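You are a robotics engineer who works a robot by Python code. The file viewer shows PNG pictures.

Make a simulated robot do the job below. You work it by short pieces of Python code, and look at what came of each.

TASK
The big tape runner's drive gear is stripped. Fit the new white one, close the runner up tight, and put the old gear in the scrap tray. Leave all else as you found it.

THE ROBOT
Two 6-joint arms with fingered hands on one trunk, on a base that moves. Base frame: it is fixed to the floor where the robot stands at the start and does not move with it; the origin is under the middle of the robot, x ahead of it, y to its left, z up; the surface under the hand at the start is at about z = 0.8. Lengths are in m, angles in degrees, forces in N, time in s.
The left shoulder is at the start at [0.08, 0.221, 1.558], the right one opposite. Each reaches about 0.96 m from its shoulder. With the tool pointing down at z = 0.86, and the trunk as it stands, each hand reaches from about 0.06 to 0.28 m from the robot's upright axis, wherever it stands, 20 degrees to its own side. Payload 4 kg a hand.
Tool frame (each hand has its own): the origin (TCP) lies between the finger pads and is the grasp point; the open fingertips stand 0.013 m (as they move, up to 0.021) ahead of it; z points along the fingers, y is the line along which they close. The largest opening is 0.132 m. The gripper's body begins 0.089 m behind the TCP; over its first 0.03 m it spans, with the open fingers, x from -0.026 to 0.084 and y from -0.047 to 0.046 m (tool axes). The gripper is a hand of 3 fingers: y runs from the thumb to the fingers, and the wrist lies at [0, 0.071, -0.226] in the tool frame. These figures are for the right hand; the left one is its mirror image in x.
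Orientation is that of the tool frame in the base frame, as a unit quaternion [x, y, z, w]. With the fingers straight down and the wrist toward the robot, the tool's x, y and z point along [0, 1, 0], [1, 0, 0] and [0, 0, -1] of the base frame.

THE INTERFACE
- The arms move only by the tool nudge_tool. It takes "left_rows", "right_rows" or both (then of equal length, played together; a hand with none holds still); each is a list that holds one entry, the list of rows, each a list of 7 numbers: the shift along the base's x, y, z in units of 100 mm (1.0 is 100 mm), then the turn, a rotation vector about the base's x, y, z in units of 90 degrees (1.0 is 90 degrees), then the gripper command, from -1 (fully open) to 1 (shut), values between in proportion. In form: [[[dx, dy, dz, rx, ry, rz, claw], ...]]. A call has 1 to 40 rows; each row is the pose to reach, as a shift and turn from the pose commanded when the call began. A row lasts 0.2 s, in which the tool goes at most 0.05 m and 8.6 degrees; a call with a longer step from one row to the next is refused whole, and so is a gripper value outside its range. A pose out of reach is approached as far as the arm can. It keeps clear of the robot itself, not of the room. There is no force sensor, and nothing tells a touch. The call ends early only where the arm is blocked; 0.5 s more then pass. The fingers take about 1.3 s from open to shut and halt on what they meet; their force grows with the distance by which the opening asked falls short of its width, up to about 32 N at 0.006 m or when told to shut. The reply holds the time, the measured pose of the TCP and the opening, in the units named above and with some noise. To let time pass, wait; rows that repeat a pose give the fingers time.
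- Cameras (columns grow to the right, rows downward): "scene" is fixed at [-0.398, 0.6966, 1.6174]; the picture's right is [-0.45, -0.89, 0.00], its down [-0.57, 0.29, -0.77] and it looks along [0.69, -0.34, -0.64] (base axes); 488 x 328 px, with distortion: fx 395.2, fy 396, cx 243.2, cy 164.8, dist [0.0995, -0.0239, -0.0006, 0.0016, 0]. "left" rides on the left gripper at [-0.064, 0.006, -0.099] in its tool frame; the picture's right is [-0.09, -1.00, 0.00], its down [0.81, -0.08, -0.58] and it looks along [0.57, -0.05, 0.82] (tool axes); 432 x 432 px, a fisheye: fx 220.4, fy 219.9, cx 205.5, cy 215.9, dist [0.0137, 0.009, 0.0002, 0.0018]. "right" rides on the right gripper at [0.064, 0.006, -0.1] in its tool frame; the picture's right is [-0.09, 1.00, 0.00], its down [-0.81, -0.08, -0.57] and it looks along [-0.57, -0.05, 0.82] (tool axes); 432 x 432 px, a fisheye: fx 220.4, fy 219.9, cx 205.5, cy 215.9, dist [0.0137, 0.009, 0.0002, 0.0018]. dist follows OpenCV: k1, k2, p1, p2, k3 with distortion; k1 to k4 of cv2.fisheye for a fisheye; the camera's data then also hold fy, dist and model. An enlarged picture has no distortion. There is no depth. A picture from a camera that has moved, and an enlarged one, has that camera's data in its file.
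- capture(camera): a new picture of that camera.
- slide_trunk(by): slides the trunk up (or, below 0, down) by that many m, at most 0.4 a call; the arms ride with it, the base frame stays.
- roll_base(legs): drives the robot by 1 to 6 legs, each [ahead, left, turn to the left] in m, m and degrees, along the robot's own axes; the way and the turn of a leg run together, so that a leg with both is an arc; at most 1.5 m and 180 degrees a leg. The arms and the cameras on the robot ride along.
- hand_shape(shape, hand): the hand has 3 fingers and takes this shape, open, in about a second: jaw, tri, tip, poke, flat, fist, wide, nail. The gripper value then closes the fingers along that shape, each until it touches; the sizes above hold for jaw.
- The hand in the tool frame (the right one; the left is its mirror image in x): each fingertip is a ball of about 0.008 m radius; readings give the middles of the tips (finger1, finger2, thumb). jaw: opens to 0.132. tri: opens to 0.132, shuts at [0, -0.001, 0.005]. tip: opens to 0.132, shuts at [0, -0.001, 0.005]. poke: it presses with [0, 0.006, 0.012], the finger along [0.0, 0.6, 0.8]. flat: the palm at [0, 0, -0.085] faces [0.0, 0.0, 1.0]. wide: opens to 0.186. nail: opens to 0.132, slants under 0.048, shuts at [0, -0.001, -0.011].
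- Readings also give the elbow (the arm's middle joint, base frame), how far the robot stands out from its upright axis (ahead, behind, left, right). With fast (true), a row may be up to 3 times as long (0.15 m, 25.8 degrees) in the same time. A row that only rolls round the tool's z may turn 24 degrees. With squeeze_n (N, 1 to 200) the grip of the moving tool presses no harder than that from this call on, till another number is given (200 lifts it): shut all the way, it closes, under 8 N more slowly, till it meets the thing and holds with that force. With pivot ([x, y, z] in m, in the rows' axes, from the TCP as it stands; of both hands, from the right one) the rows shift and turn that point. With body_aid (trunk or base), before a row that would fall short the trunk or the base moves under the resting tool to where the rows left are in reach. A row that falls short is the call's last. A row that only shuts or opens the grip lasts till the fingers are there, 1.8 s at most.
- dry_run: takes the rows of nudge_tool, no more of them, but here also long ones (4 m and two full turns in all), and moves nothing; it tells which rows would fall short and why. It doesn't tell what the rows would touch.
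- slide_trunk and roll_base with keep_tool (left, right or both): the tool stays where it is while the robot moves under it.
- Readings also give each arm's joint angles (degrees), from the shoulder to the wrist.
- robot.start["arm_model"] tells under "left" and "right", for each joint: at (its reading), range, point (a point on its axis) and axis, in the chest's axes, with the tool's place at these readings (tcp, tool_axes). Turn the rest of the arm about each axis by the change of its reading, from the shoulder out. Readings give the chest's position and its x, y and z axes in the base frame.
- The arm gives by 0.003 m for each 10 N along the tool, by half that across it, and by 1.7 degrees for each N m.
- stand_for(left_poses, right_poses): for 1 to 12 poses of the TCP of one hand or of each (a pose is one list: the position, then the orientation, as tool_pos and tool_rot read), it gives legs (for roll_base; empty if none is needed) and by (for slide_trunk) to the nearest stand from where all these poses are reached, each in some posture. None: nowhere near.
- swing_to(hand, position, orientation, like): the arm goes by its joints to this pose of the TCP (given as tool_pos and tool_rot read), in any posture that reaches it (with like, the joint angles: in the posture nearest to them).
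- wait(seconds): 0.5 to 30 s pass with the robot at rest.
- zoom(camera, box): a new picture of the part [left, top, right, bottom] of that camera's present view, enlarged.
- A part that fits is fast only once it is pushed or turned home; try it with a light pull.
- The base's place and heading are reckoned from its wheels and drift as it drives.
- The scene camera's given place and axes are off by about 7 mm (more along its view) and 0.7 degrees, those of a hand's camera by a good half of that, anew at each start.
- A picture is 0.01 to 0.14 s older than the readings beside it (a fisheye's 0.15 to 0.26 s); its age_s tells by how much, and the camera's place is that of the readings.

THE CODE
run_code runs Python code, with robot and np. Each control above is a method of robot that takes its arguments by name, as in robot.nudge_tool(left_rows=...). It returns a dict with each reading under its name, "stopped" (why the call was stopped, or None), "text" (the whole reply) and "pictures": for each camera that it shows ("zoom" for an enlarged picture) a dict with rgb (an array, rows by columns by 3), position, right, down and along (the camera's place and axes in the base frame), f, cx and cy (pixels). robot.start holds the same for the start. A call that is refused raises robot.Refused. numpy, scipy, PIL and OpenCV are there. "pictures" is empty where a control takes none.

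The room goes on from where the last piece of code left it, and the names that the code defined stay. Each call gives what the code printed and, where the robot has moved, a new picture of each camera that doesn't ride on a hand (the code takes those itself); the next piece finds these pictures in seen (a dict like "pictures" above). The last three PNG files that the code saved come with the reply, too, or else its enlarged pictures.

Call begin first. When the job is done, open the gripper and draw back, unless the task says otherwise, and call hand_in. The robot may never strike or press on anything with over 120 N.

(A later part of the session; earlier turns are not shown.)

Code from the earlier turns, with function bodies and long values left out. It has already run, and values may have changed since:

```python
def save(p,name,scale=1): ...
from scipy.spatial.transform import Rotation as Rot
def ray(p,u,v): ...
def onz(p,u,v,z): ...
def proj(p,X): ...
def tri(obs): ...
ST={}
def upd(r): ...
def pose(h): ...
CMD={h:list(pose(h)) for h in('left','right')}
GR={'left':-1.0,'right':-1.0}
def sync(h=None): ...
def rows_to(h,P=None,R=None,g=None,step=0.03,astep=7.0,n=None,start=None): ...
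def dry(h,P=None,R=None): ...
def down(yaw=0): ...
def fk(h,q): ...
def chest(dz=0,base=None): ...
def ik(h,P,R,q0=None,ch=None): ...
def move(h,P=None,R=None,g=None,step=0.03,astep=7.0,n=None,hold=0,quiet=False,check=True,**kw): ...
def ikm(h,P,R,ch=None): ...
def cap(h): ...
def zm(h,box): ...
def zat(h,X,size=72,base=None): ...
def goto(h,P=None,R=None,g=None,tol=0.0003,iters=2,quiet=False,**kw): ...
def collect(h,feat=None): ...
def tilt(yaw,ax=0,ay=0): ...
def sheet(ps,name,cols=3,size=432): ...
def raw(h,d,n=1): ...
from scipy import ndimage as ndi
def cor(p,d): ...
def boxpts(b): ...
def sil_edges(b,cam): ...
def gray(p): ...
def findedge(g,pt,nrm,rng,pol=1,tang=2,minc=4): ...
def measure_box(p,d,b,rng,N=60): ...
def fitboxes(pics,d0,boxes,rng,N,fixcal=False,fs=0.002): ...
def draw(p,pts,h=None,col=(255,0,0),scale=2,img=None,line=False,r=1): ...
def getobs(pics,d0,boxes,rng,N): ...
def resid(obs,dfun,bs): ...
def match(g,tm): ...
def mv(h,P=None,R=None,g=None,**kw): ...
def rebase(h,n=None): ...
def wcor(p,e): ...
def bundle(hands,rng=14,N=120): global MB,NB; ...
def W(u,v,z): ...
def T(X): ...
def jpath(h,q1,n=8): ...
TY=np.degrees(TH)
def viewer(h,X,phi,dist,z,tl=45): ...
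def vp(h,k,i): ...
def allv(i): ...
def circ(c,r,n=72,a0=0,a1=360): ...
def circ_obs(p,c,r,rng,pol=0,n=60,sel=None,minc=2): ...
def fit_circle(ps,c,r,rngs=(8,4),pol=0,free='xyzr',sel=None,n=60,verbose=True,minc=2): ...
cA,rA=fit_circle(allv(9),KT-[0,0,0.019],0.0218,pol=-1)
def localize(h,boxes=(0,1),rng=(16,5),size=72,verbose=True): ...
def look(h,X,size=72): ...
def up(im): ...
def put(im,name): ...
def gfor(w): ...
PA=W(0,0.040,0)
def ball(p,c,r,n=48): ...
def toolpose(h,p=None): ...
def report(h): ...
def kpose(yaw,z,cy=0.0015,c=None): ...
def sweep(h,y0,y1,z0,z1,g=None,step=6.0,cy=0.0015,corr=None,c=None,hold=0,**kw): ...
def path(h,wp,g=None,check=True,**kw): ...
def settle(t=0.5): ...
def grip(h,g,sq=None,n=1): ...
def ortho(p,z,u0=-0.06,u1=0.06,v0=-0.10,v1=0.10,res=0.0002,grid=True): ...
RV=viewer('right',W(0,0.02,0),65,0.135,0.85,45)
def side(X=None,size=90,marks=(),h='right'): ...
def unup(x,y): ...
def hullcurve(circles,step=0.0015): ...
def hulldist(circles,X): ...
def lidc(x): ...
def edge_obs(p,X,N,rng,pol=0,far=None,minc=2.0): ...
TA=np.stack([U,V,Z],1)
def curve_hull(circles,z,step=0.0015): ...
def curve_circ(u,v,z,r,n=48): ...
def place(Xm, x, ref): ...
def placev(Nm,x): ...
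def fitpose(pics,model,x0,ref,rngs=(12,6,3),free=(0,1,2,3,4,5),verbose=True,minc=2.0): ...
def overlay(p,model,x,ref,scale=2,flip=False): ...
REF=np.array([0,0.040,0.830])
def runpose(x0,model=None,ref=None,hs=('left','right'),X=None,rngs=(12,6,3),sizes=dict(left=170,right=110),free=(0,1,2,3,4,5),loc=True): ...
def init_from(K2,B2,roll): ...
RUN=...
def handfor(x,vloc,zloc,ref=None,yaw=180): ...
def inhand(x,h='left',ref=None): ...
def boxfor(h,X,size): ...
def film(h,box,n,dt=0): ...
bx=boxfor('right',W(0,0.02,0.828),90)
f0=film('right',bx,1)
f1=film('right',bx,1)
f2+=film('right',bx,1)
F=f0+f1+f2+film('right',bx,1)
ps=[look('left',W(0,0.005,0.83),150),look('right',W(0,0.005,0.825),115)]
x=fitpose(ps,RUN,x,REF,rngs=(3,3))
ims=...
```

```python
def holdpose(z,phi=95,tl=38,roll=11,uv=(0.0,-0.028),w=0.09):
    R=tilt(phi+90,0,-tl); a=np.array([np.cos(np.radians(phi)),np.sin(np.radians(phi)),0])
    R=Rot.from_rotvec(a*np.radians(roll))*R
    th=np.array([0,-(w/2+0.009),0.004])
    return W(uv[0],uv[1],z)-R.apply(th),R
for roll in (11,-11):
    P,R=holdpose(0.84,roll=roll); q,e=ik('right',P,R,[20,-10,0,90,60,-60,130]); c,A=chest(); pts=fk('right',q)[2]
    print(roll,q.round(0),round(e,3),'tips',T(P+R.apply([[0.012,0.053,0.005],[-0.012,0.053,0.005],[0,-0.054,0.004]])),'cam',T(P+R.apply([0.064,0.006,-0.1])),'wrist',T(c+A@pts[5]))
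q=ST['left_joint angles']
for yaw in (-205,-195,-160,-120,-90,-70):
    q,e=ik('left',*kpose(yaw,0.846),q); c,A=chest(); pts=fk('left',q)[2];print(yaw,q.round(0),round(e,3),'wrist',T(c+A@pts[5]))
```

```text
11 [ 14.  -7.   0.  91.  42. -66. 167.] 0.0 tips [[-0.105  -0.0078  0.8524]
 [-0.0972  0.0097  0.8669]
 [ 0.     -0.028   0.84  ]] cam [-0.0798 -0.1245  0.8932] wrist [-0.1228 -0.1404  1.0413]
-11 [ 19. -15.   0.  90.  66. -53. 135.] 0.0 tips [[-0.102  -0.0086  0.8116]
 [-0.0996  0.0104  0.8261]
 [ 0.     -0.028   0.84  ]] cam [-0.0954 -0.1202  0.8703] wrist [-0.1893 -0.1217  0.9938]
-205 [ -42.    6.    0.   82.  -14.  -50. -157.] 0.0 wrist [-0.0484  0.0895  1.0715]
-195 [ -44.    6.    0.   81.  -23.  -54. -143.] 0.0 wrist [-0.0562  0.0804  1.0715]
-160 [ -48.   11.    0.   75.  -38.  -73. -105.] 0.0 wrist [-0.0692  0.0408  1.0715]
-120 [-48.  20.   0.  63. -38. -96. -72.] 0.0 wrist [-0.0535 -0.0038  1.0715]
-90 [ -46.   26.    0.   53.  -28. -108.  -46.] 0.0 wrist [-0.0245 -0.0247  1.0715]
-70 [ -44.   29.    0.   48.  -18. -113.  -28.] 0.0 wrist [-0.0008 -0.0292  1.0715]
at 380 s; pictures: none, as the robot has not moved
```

```python
HP=dict(phi=100,tl=45,roll=10)
P,R=holdpose(0.85,**HP); q,e=ik('right',P,R,[20,-10,0,90,60,-60,130]); c,A=chest(); pts=fk('right',q)[2];print(q.round(0),e,T(c+A@pts[5]),T(P+R.apply([[0.012,0.053,0.005],[0.064,0.006,-0.1]])))
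mv('left',*kpose(-175,0.885),g=gfor(0.04))
mv('right',holdpose(0.875,**HP)[0],R,g=gfor(0.09),step=0.015)
mv('right',*holdpose(0.850,**HP),step=0.008);settle()
localize('right');report('right');localize('left');report('left')
sheet([up(cap('right')),cap('left'),look('left',W(0,-0.02,0.84),120),zm('scene',[300,60,450,160])],'a.png',2,640)
```

```text
[ 18.  -4.   0.  86.  50. -72. 161.] 3.2394289899487665e-14 [-0.1231 -0.17    1.0315] [[-0.1066 -0.0159  0.8595]
 [-0.0752 -0.1348  0.8883]]
left at [ 0.4461 -0.0883  0.8853] err mm [-0.3  0.3  0.3] rot err [0.32 0.01 0.27] w 0.0385 t 381.5
right at [ 0.4158 -0.1642  0.8878] err mm [-1.7  0.1  0.6] rot err [ 0.15  0.07 -0.03] w 0.0891 t 383.4
right at [ 0.4183 -0.1666  0.8628] err mm [ 0.8 -2.3  0.6] rot err [ 0.15  0.07 -0.03] w 0.0891 t 384.6
loc right edges 6 e [-0.03  0.43 -0.05 -1.87 -1.9  -0.85] med mrad 0.12
right seen uvz [-53.38 -21.71 862.25] seen-cmd mm (uvz) [-1.08 -0.65  0.09] rot [ 0.   -0.2  -0.13]
loc left edges 10 e [-0.49 -0.78  0.06  0.73 -1.39 -0.65] med mrad 0.1
left seen uvz [  1.    39.71 886.17] seen-cmd mm (uvz) [-0.44  0.12  1.17] rot [0.37 0.01 0.35]
at 385 s; pictures: scene, a.png
```

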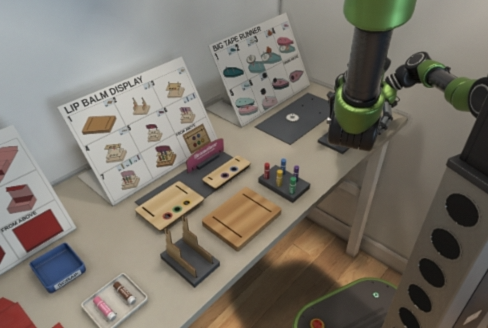

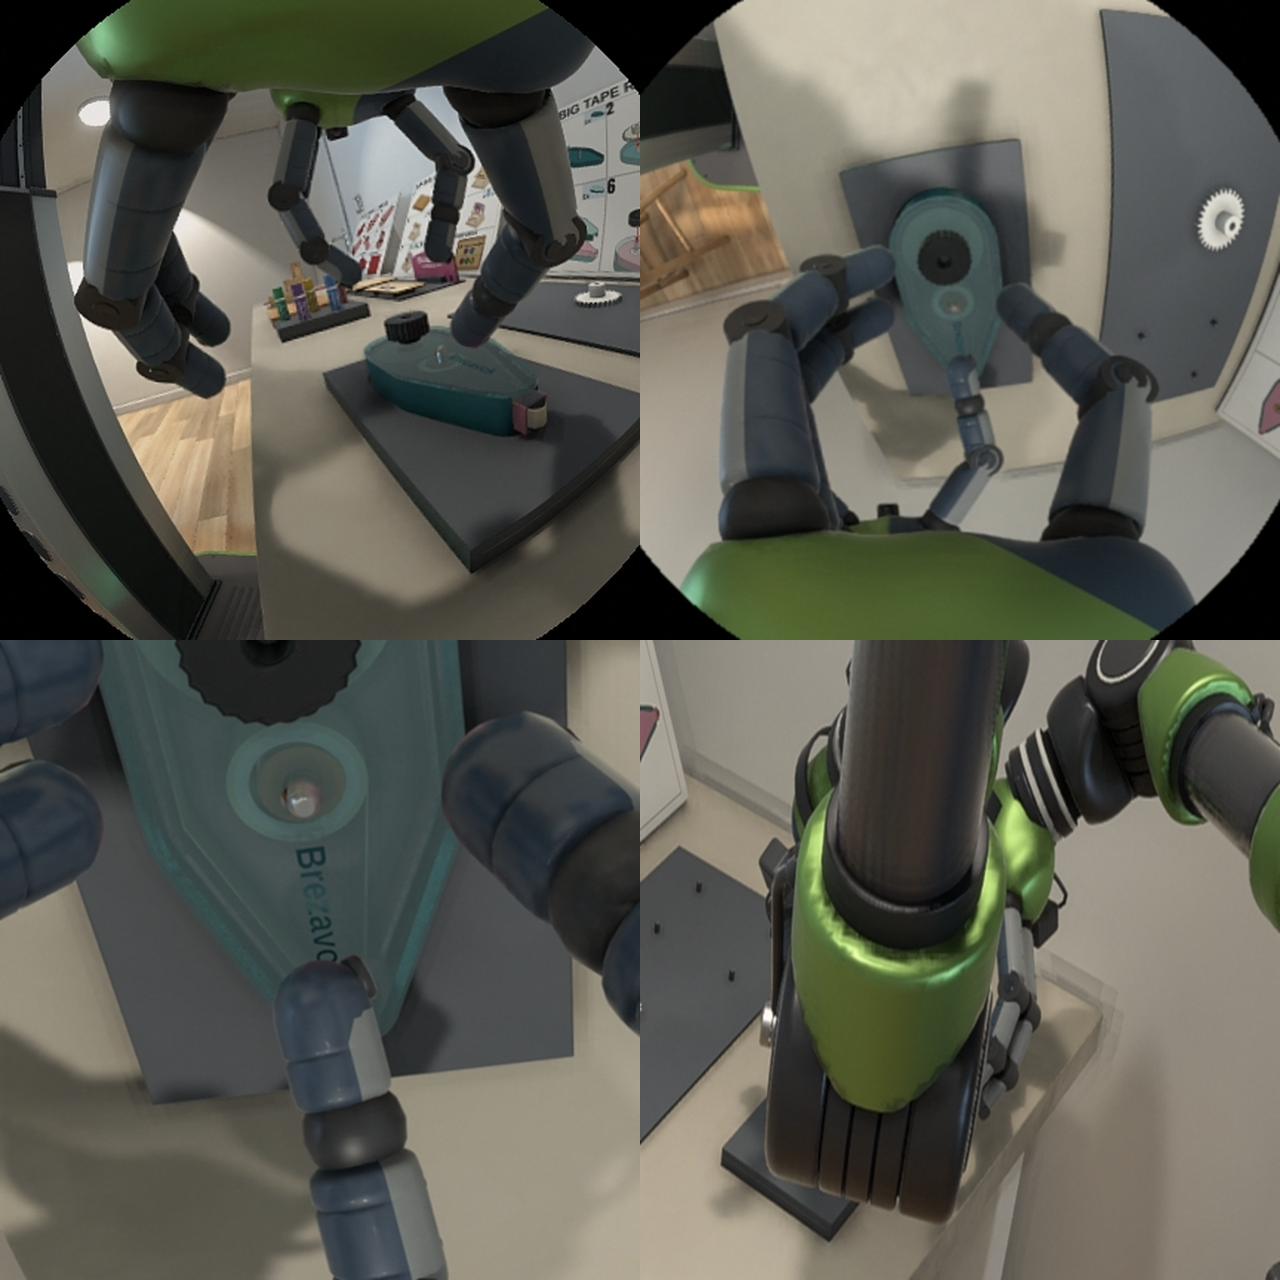

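```python
HP['uv']=(0.001,-0.022)
for zc in (0.840,0.835,0.832,0.829):
    mv('right',*holdpose(zc,**HP),step=0.003,quiet=True);settle()
    localize('right',verbose=False);P,R=report('right');print('   ',ST['right_fingertips'][2],'thumb',T(P+R.apply(ST['right_fingertips'][2])))
localize('left')
pl=look('left',W(0,0.0,0.83),140)
x=fitpose([pl],RUN,np.zeros(6),REF,rngs=(6,3),free=(0,1,5))
sheet([side(W(0,0.01,0.83),130)[1],overlay(pl,RUN,x,REF)],'a.png',2,700)
```

```text
right seen uvz [-51.93 -17.62 853.3 ] seen-cmd mm (uvz) [-0.62 -2.56  1.13] rot [ 0.15 -0.5  -0.13]
    [0.0006, -0.0539, 0.0038] thumb [ 0.0002 -0.0252  0.8414]
right seen uvz [-51.34 -18.82 851.28] seen-cmd mm (uvz) [-0.04 -3.77  4.12] rot [ 0.44 -1.49 -0.16]
    [0.0006, -0.0539, 0.0038] thumb [ 0.001  -0.0265  0.8403]
right seen uvz [-51.25 -19.12 850.25] seen-cmd mm (uvz) [ 0.05 -4.07  6.08] rot [ 0.65 -2.   -0.26]
    [-0.0001, -0.0539, 0.0034] thumb [ 0.0013 -0.0267  0.8405]
right seen uvz [-50.41 -18.84 849.14] seen-cmd mm (uvz) [ 0.89 -3.79  7.98] rot [ 0.78 -2.6  -0.3 ]
    [-0.0001, -0.0539, 0.0034] thumb [ 0.0023 -0.0264  0.84  ]
loc left edges 10 e [ 0.29 -0.74 -0.61  0.45 -0.46  0.74] med mrad 0.08
pose shift mm [-1.05  0.68  0.  ] rot deg [0.   0.   1.04] n 129 med 0.146
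at 397 s; pictures: scene, a.png
```

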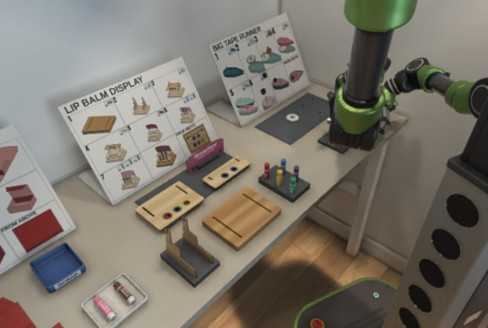

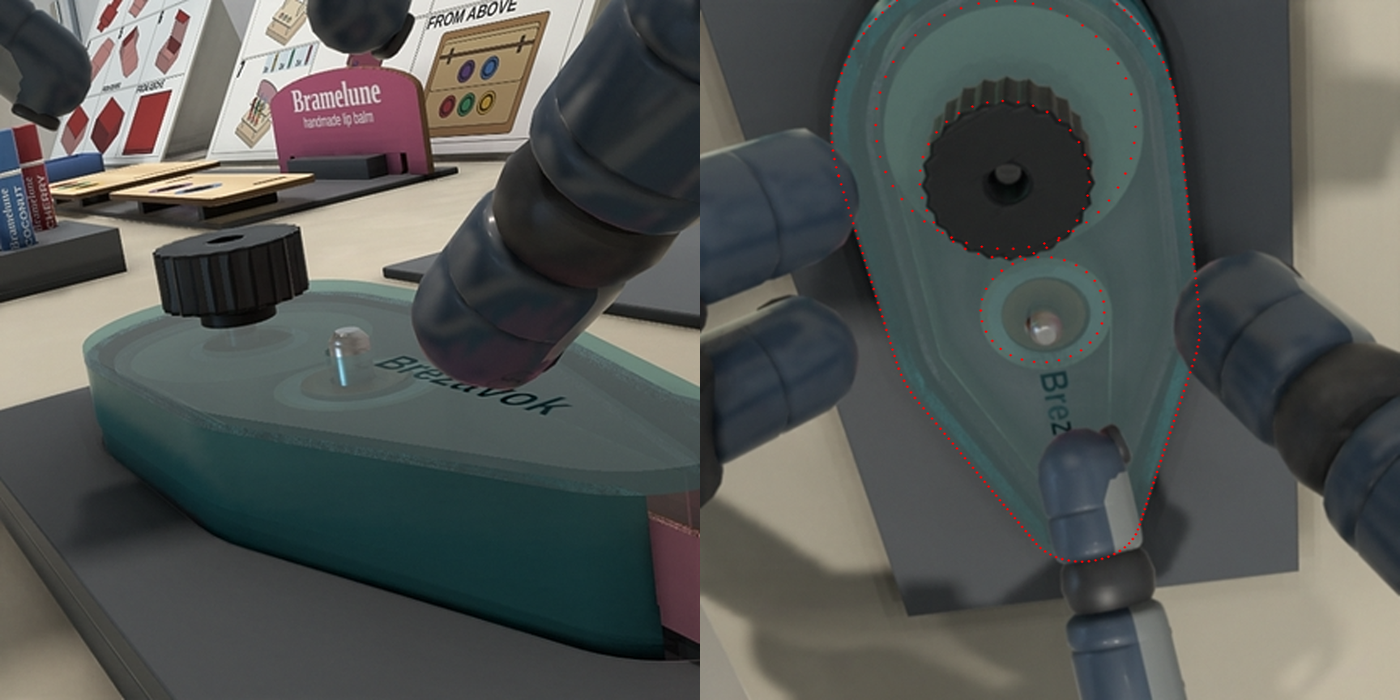

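```python
def knobfit(p,z,c0=None,rngs=(10,5,3)):
    m=[(curve_circ(0,0.040,z,0.0131,48),1,1)]
    x=fitpose([p],m,np.r_[(0,0) if c0 is None else c0,0,0,0,0],REF,rngs=rngs,free=(0,1)); return x[:2],m,x
k0,m,xx=knobfit(look('left',PA+[0,0,0.8448],72),0.8448)
a0,_=fit_circle([look('left',PA+[0,0,0.825],100)],PA+[0,0,0.825],rA,pol=-1,free='xy')
KC=W(k0[0],0.040+k0[1],0)
mv('left',*kpose(-200,0.865,cy=0.0,c=KC),g=gfor(0.036),step=0.01,quiet=True)
mv('left',*kpose(-200,0.8455,cy=0.0,c=KC),step=0.004,quiet=True);settle()
localize('left');report('left');localize('right',verbose=False)
bxR=boxfor('right',PA+[0,0,0.84],80);bxL=boxfor('left',PA+[0,0,0.8448],130)
F=[up(zm('right',bxR)),zm('left',bxL)]
grip('left',1,10);settle(0.5);print(ST['left_grip_width'],ST['left_fingertips'])
F+=[up(zm('right',bxR)),zm('left',bxL)]
sheet(F,'a.png',2,640)
```

```text
pose shift mm [-0.42  0.33  0.  ] rot deg [0. 0. 0.] n 19 med 0.046
circle [ 0.4449 -0.0895  0.825 ] uv [ -0.31  39.32 825.  ] r 22.1 n 55 med 0.022
loc left edges 7 e [ 0.31  0.27 -0.38 -4.06  0.9  -0.69] med mrad 0.19
left seen uvz [  0.05  41.69 846.54] seen-cmd mm (uvz) [0.47 1.35 1.04] rot [-0.2  -0.16  0.18]
left grip 0.008 [[-0.0114, 0.01, 0.0055], [0.0121, 0.0166, 0.0067], [0.0001, -0.0173, 0.0059]] None
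0.0068 [[-0.0115, 0.0059, 0.0061], [0.012, 0.0148, 0.007], [0.0004, -0.0184, 0.0055]]
at 409 s; pictures: scene, a.png
```

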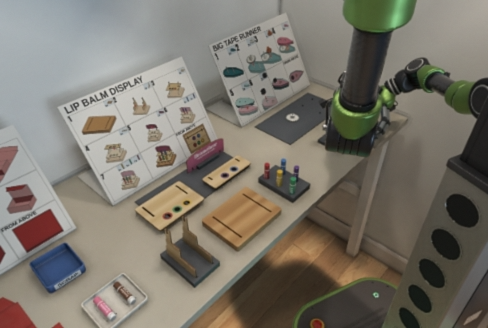

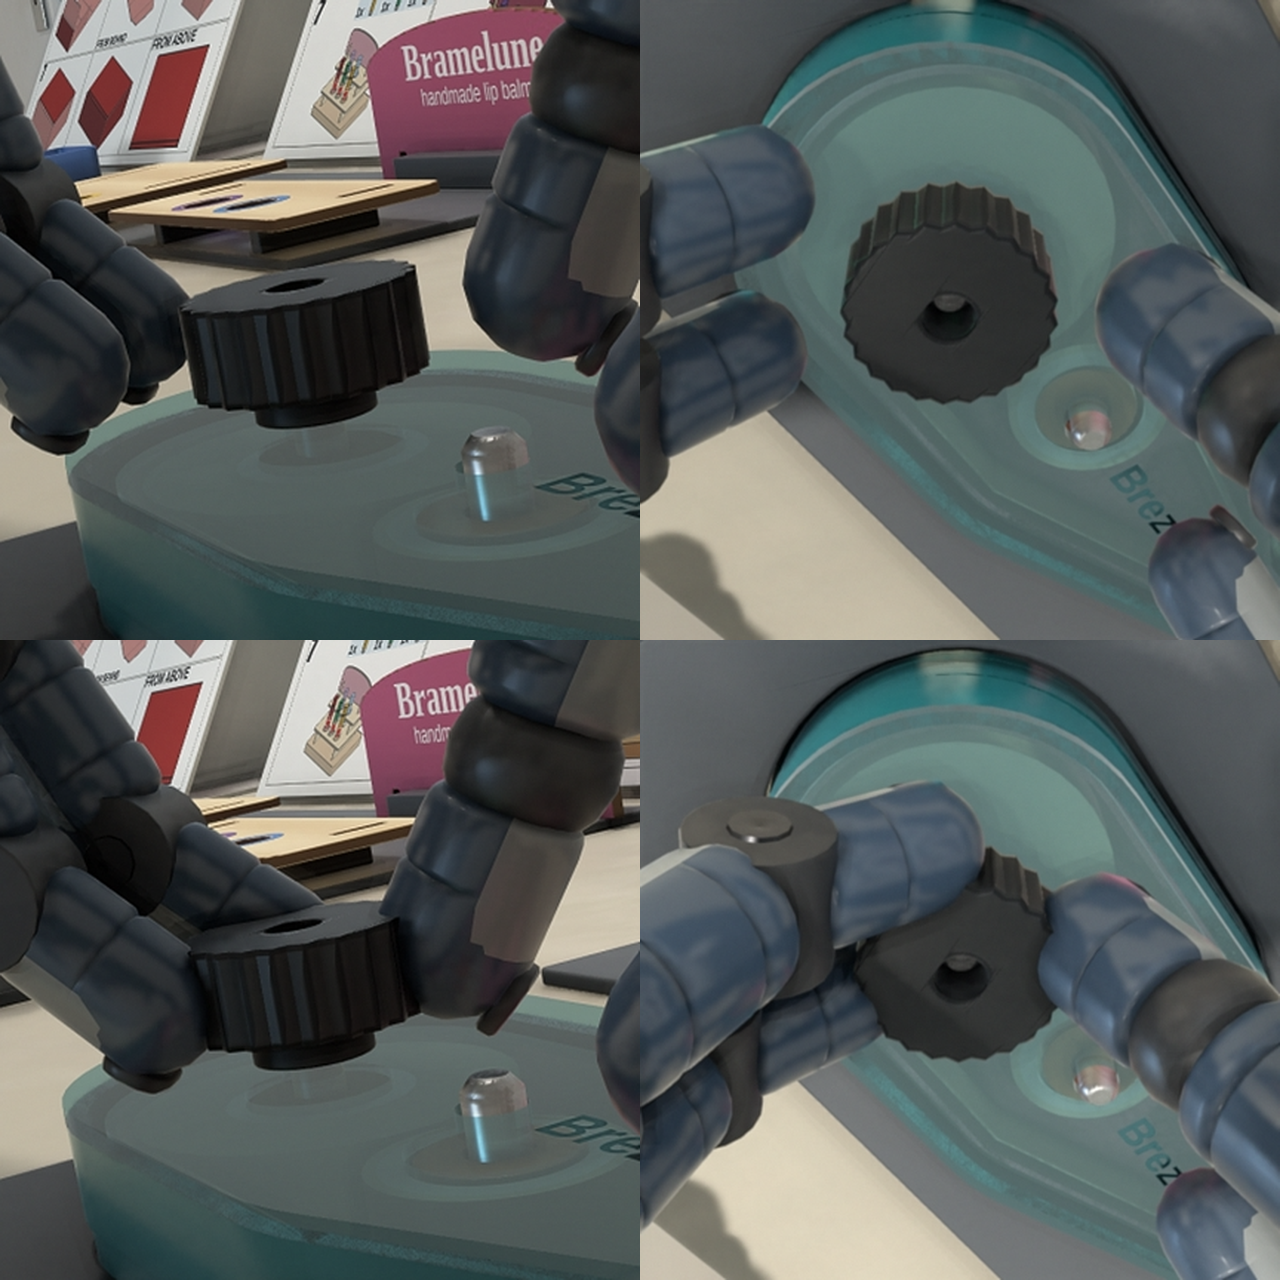

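```python
def kp(yaw,z,cx,cy=-0.0004,c=None):
    R=down(yaw); return (KC if c is None else c)+[0,0,z]-R.apply([cx,cy,0]),R
def stroke(y0,y1,z0,z1,cx,step=5.0,c=None,h='left',**kw):
    n=max(1,int(np.ceil(abs(y1-y0)/step)))
    return path(h,[kp(y0+(y1-y0)*i/n,z0+(z1-z0)*i/n,cx,c=c) for i in range(1,n+1)],**kw)
print(ST['left_fingertips'])
grip('left',gfor(0.038));settle()
CX=0.0055   # the hand stands about 1 mm further toward its camera than commanded
mv('left',*kp(-200,0.8450,CX),step=0.003,quiet=True);settle()
F=[up(zm('right',bxR)),zm('left',bxL)]
grip('left',1,10);settle(0.5);print(ST['left_grip_width'],ST['left_fingertips'])
F+=[up(zm('right',bxR)),zm('left',bxL)]
settle(1.5);print(ST['left_grip_width'],ST['left_fingertips'])
F+=[up(zm('right',bxR)),zm('left',bxL)]
sheet(F,'a.png',2,560)
```

```text
[[-0.0115, 0.0059, 0.0061], [0.012, 0.0148, 0.007], [0.0004, -0.0184, 0.0055]]
left grip 0.0385 [[-0.0115, 0.0266, 0.0043], [0.0119, 0.0264, 0.0058], [-0.0003, -0.0283, 0.0039]] None
left grip 0.0178 [[-0.0115, 0.01, 0.005], [0.0121, 0.02, 0.0058], [-0.0004, -0.0221, 0.0042]] None
0.0126 [[-0.0118, 0.0053, 0.0048], [0.0118, 0.0186, 0.0065], [0.0001, -0.0179, 0.0032]]
0.0059 [[-0.012, -0.0073, 0.0014], [0.0114, 0.0157, 0.0045], [0.0, -0.0093, 0.0019]]
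at 419 s; pictures: scene, a.png
```

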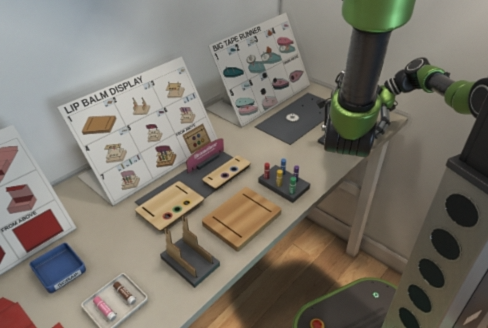

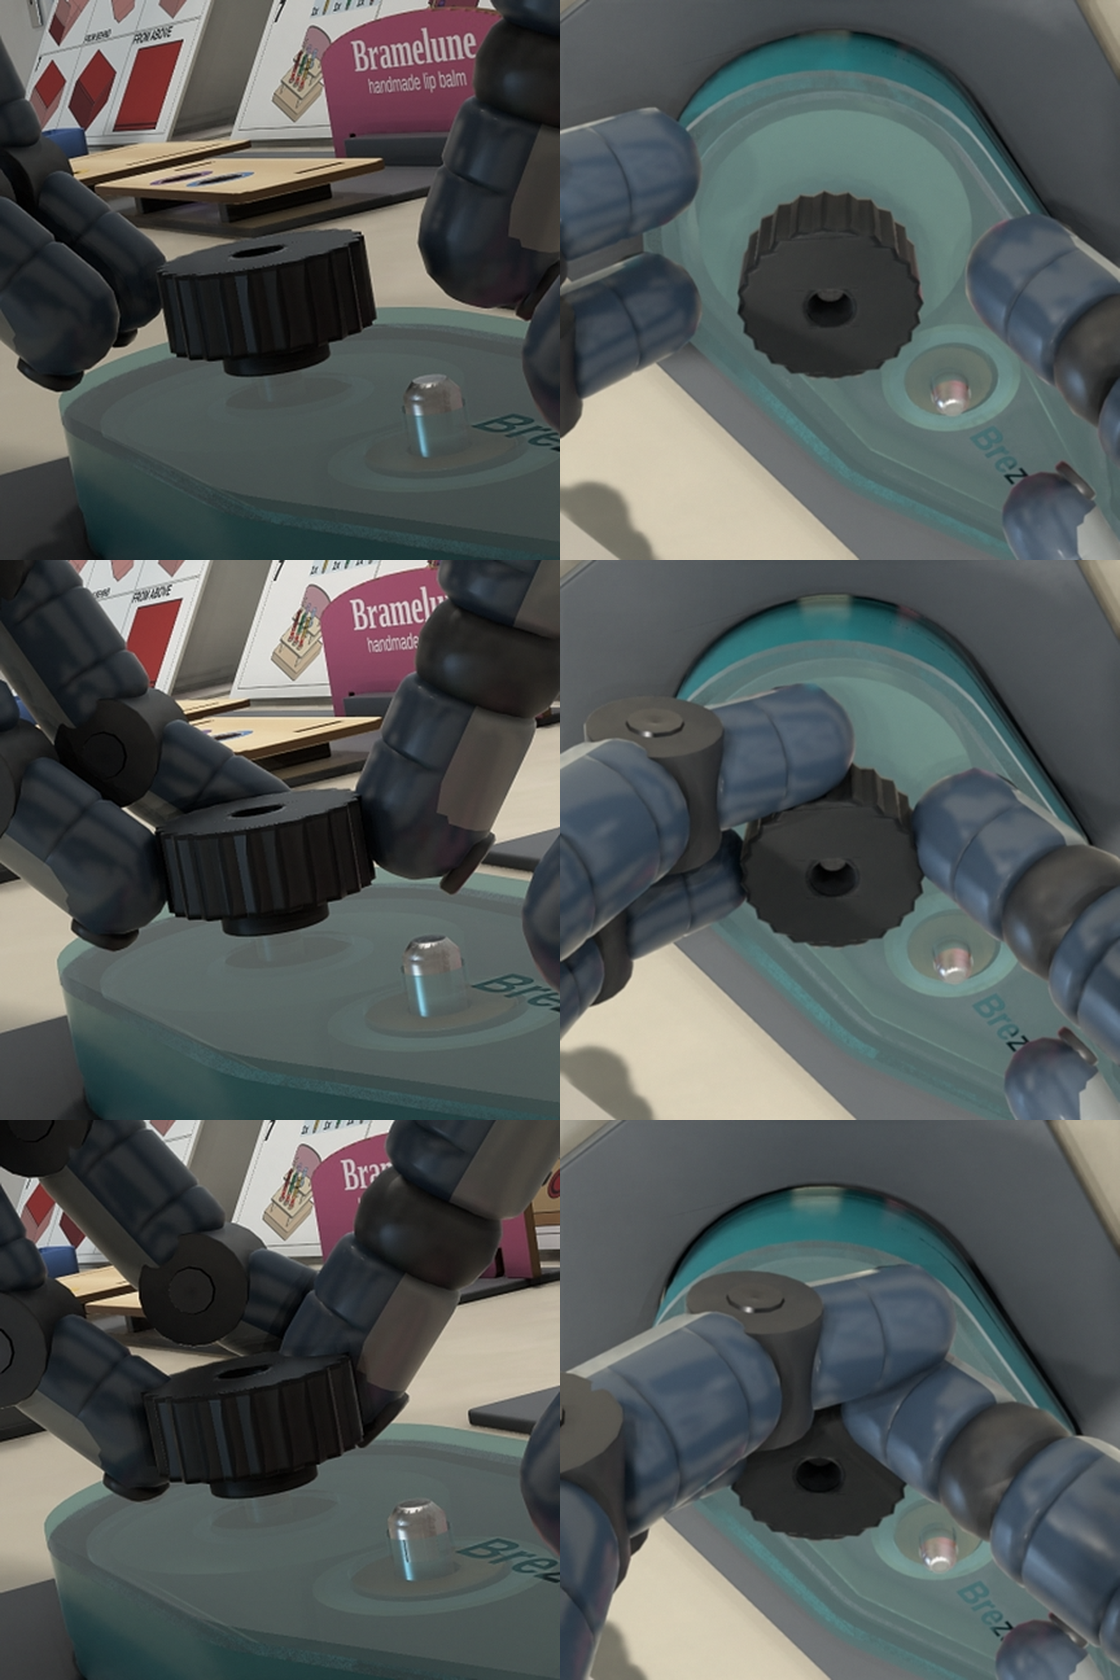

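```python
grip('left',gfor(0.038));settle()
mv('left',*kp(-200,0.8450,0.0,0.0),step=0.003,quiet=True);settle()
localize('left');report('left');localize('right',verbose=False);report('right')
def knob_in_tool(z=0.8448):
    p=look('left',KC+[0,0,z],90); k,m,xx=knobfit(p,z,T(KC)[:2]-[0,0.04]); P,R=toolpose('left'); c=W(k[0],0.04+k[1],z); t=R.inv().apply(c-P); print('  knob in tool',(t*1000).round(2)); return t,p,overlay(p,m,xx,REF)
t,p,im=knob_in_tool()
put(im,'b.png')
sheet([up(zm('right',bxR)),zm('left',bxL)],'a.png',2,560)
```

```text
left grip 0.0379 [[-0.0118, 0.0255, 0.0054], [0.0123, 0.0273, 0.0045], [0.0001, -0.0274, 0.0038]] None
loc left edges 7 e [-0.38 -0.32  0.67 -4.8   1.21  0.35] med mrad 0.16
left seen uvz [ -0.17  40.98 845.69] seen-cmd mm (uvz) [0.25 0.65 0.69] rot [-0.28 -0.13  0.17]
right seen uvz [-50.45 -18.7  849.31] seen-cmd mm (uvz) [ 0.86 -3.65  8.14] rot [ 0.76 -2.65 -0.31]
pose shift mm [-0.46  1.12  0.  ] rot deg [0. 0. 0.] n 24 med 0.098
  knob in tool [0.08 0.31 0.89]
at 428 s; pictures: scene, b.png, a.png
```

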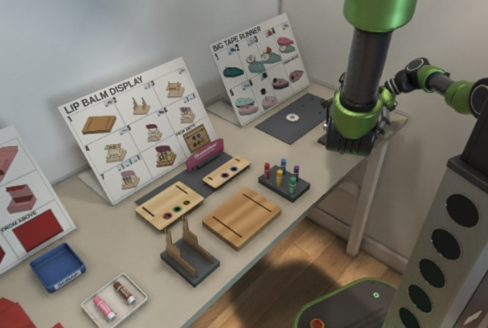

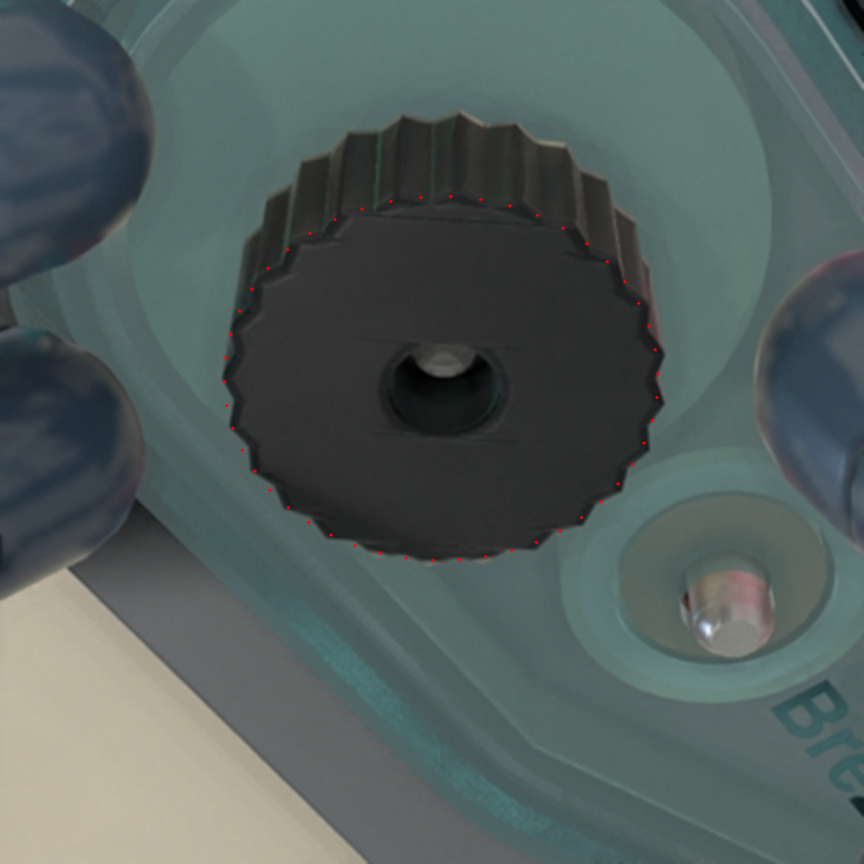

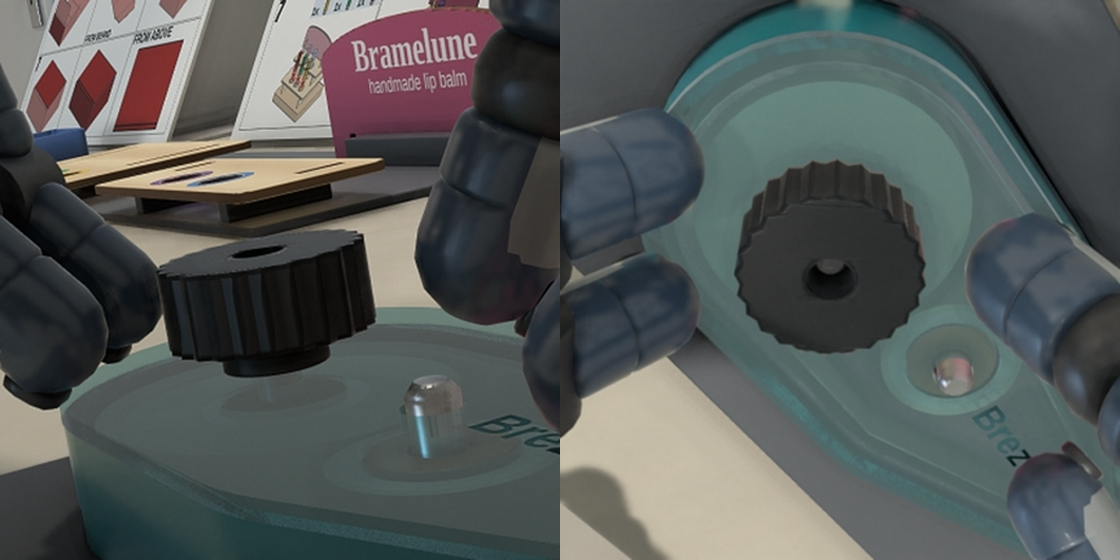

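```python
def knobtop(p,c,z,half=0.016,res=0.00008):
    t=T(c); im=ortho(p,z,t[0]-half,t[0]+half,t[1]-half,t[1]+half,res,grid=False).astype(float)
    return np.clip((im-20)*3,0,255).astype(np.uint8)
K0=knobtop(vp('right',7,9),PA,0.8448); K1=knobtop(p,KC,0.8448)
grip('left',1,3);F=[]
for k in range(3):
    settle(1);print(ST['left_grip_width'],ST['left_fingertips']);F+=[up(zm('right',bxR)),zm('left',bxL)]
sheet(F[:2]+F[-2:]+[K0,K1],'a.png',2,520)
```

```text
left grip 0.0058 [[-0.0119, 0.0119, 0.0062], [0.0119, 0.0134, 0.0062], [-0.0004, -0.016, 0.0051]] None
0.007 [[-0.0127, 0.0101, 0.0058], [0.0124, 0.0124, 0.0055], [-0.0004, -0.016, 0.0051]]
0.0069 [[-0.0119, 0.0101, 0.0045], [0.0124, 0.0124, 0.0055], [-0.0004, -0.016, 0.0051]]
0.0069 [[-0.0119, 0.0101, 0.0045], [0.0124, 0.0124, 0.0055], [-0.0004, -0.016, 0.0051]]
at 437 s; pictures: scene, a.png
```

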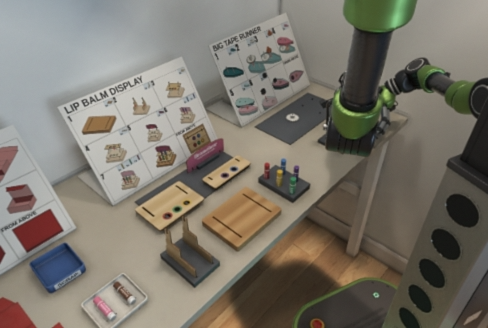

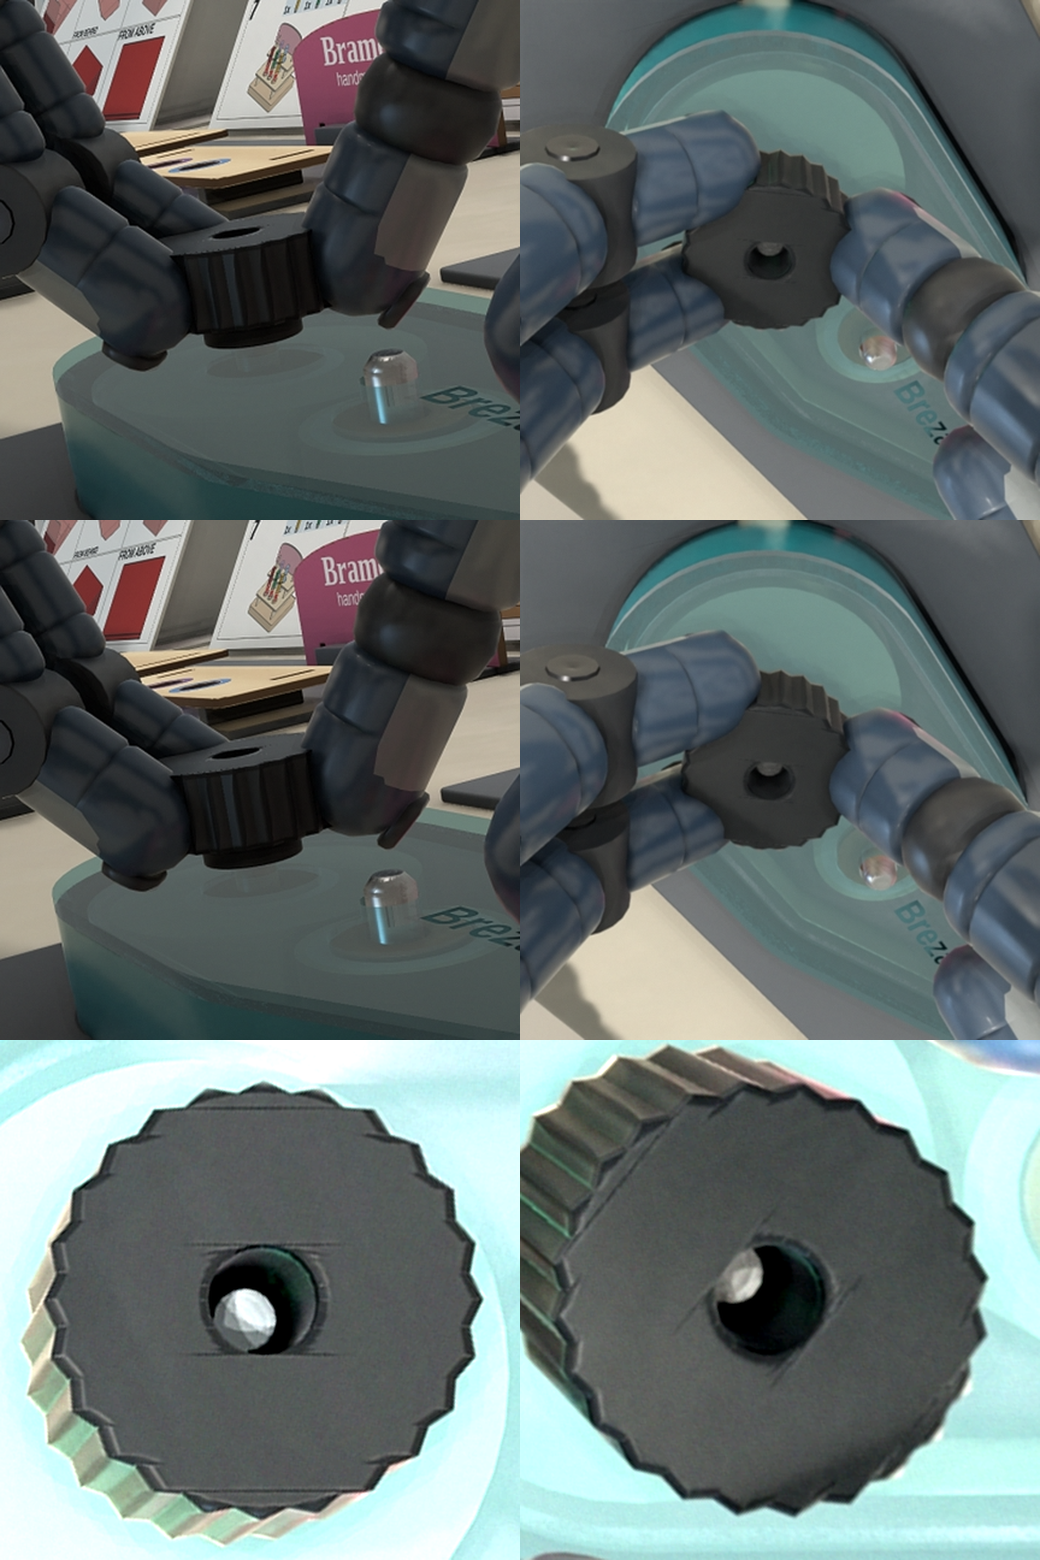

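```python
def kp(yaw,z,cx=0.0,cy=0.0,c=None):
    R=down(yaw); return (KC if c is None else c)+[0,0,z]-R.apply([cx,cy,0]),R
r0=zm('right',bxR)
stroke(-200,-120,0.8450,0.8453,0.0,step=6);print(ST['left_grip_width'],ST['left_fingertips'])
F=[up(zm('right',bxR)),zm('left',bxL)]
grip('left',gfor(0.038));settle()
localize('left');report('left');t,p,im=knob_in_tool()
r1=zm('right',bxR)
sheet(F+[up(r1),knobtop(p,KC,0.8450)],'a.png',2,600)
```

```text
0.0071 [[-0.0122, 0.0066, 0.0055], [0.0126, 0.0156, 0.0059], [-0.0004, -0.016, 0.0051]]
left grip 0.0373 [[-0.0119, 0.0265, 0.006], [0.0121, 0.0269, 0.0052], [0.0002, -0.0289, 0.0042]] None
loc left edges 15 e [ 0.01 -0.89  0.29  1.58  0.95  1.3 ] med mrad 0.08
left seen uvz [ -0.92  40.33 846.93] seen-cmd mm (uvz) [-0.5  -0.    1.63] rot [ 0.3  -0.15  0.18]
pose shift mm [ 0.45 -0.75  0.  ] rot deg [0. 0. 0.] n 20 med 0.066
  knob in tool [ 1.71 -0.35  2.13]
at 445 s; pictures: scene, a.png
```

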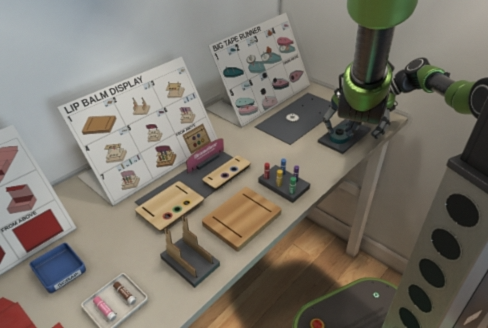

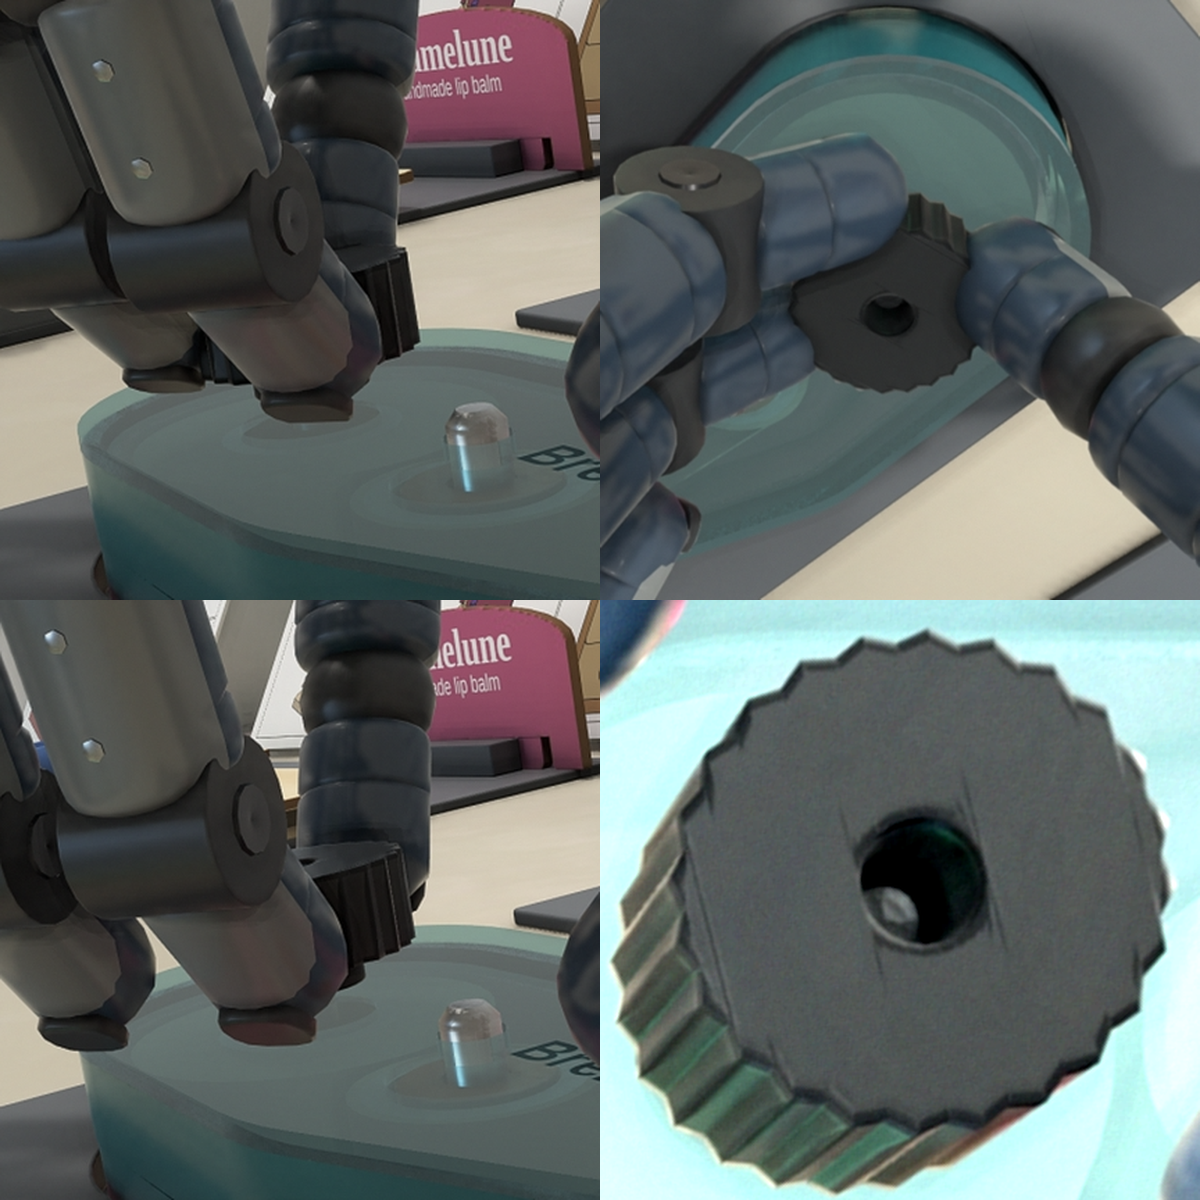

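```python
KNOB=[(curve_circ(0,0.040,0.8448,0.0131,60),1,1),(curve_circ(0,0.040,0.8340,0.0131,60),1,-1)]
def knob_angle(p,c,z):
    t=T(c); res=0.00008; im=ortho(p,z,t[0]-0.016,t[0]+0.016,t[1]-0.016,t[1]+0.016,res,grid=False).astype(float).mean(2)
    n=im.shape[0]; yy,xx=np.mgrid[:im.shape[0],:im.shape[1]]; X=(xx-n/2)*res*1000;Y=-(yy-n/2)*res*1000; r=np.hypot(X,Y)
    hp=ndi.gaussian_filter(im,1.0)-ndi.gaussian_filter(im,3.5); m=(r>4.3)&(r<7)|((r>10.6)&(r<11.9))
    sc=[]
    for a in np.arange(0,180,1.0):
        d=-X[m]*np.sin(np.radians(a))+Y[m]*np.cos(np.radians(a)); b=np.round(d/0.1).astype(int)+130
        s_=np.bincount(b,np.clip(hp[m],-3,3),260); c_=np.bincount(b,None,260); sc.append((s_**2/(c_+10)).sum())
    sc=np.array(sc); return float(np.argmax(sc)),float(sc.max()/np.median(sc))
def knob_state(x0,verbose=True):
    localize('left',verbose=False);localize('right',verbose=False)
    c=PA+[0,0,0.8448]+x0[:3]@TA.T
    pl=look('left',c,90); pr=look('right',c-[0,0,0.005],60)
    x=fitpose([pl,pr],KNOB,x0,REF,rngs=(10,5,3),free=(0,1,2),verbose=False)
    c=PA+[0,0,0.8448]+x[:3]@TA.T; a=knob_angle(pl,c,c[2]); P,R=toolpose('left'); t=R.inv().apply(c-P)
    if verbose: print('knob uvz',(x[:3]*1000).round(2),'angle',a,'in tool',(t*1000).round(2))
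    return x,c,t,a[0],pl,pr
def back(y0,y1,z):
    global KC
    mv('left',CMD['left'][0]+[0,0,0.003],n=1,quiet=True,check=False)
    stroke(y0,y1,z+0.003,z+0.003,0.0,step=8); mv('left',*kp(y1,z),n=1,quiet=True,check=False); settle()
xk=np.zeros(6); HIST=[]; Y0,Y1=-203,-113; ycur=-120
def unscrew_once(sq=3,cx=-0.0007,pitch=0.0):
    global xk,KC,ycur
    z=0.8450+xk[2]
    back(ycur,Y0,z)
    xk,c,t,a,pl,pr=knob_state(xk); KC=np.r_[c[:2],0]; z=0.8450+xk[2]
    P,R=CMD['left']; d=R.apply([t[0]-cx,t[1],0]); mv('left',np.r_[(P+d)[:2],z],n=1,quiet=True,check=False)
    off=CMD['left'][0]-kp(Y0,z,cx)[0]
    grip('left',1,sq); n=15
    path('left',[(kp(Y0+(Y1-Y0)*i/n,z+pitch*(Y1-Y0)/360*i/n,cx)[0]+off*(1-i/n),down(Y0+(Y1-Y0)*i/n)) for i in range(1,n+1)])
    print('  end',ST['left_grip_width'],ST['left_fingertips']); e=zm('left',bxL)
    grip('left',gfor(0.038)); ycur=Y1; HIST.append((xk.copy(),a))
    return [overlay(pr,KNOB,xk,REF,flip=True),knobtop(pl,c,c[2]),e]
F=[]
for k in range(3): F+=unscrew_once()
sheet(F,'a.png',3,432)
```

```text
knob uvz [ 0.62 -0.4   0.1 ] angle (104.0, 8.351404756092196) in tool [ 0.35 -2.14  1.36]
left grip 0.0171 [[-0.0113, 0.0185, 0.0057], [0.0122, 0.0142, 0.0049], [0.0002, -0.0192, 0.0038]] None
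  end 0.0163 [[-0.0119, 0.0151, 0.0052], [0.0124, 0.0124, 0.0061], [-0.0003, -0.0168, 0.0025]]
left grip 0.0385 [[-0.0115, 0.027, 0.0048], [0.0117, 0.027, 0.0054], [-0.0009, -0.0275, 0.0041]] None
knob uvz [-0.4   0.48  0.06] angle (175.0, 6.948878478812075) in tool [-0.2   0.19  1.74]
left grip 0.0068 [[-0.0116, 0.0149, 0.0071], [0.0118, 0.0136, 0.0071], [-0.0003, -0.0183, 0.0061]] None
  end 0.0092 [[-0.0125, 0.0129, 0.0061], [0.0119, 0.0091, 0.0048], [0.0003, -0.0156, 0.0038]]
left grip 0.0384 [[-0.0127, 0.0272, 0.006], [0.0113, 0.0275, 0.0057], [-0.0002, -0.028, 0.0033]] None
knob uvz [-0.32  0.66  0.32] angle (90.0, 9.375176750885977) in tool [-0.94 -0.97  1.21]
left grip 0.0215 [[-0.0114, 0.016, 0.0042], [0.0126, 0.0162, 0.0058], [0.0001, -0.0233, 0.0042]] None
  end 0.0219 [[-0.0114, 0.016, 0.0042], [0.0122, 0.0159, 0.0052], [0.0001, -0.0213, 0.0046]]
left grip 0.0394 [[-0.0124, 0.0262, 0.0046], [0.0118, 0.0275, 0.0047], [-0.0008, -0.028, 0.0028]] None
at 482 s; pictures: scene, a.png
```

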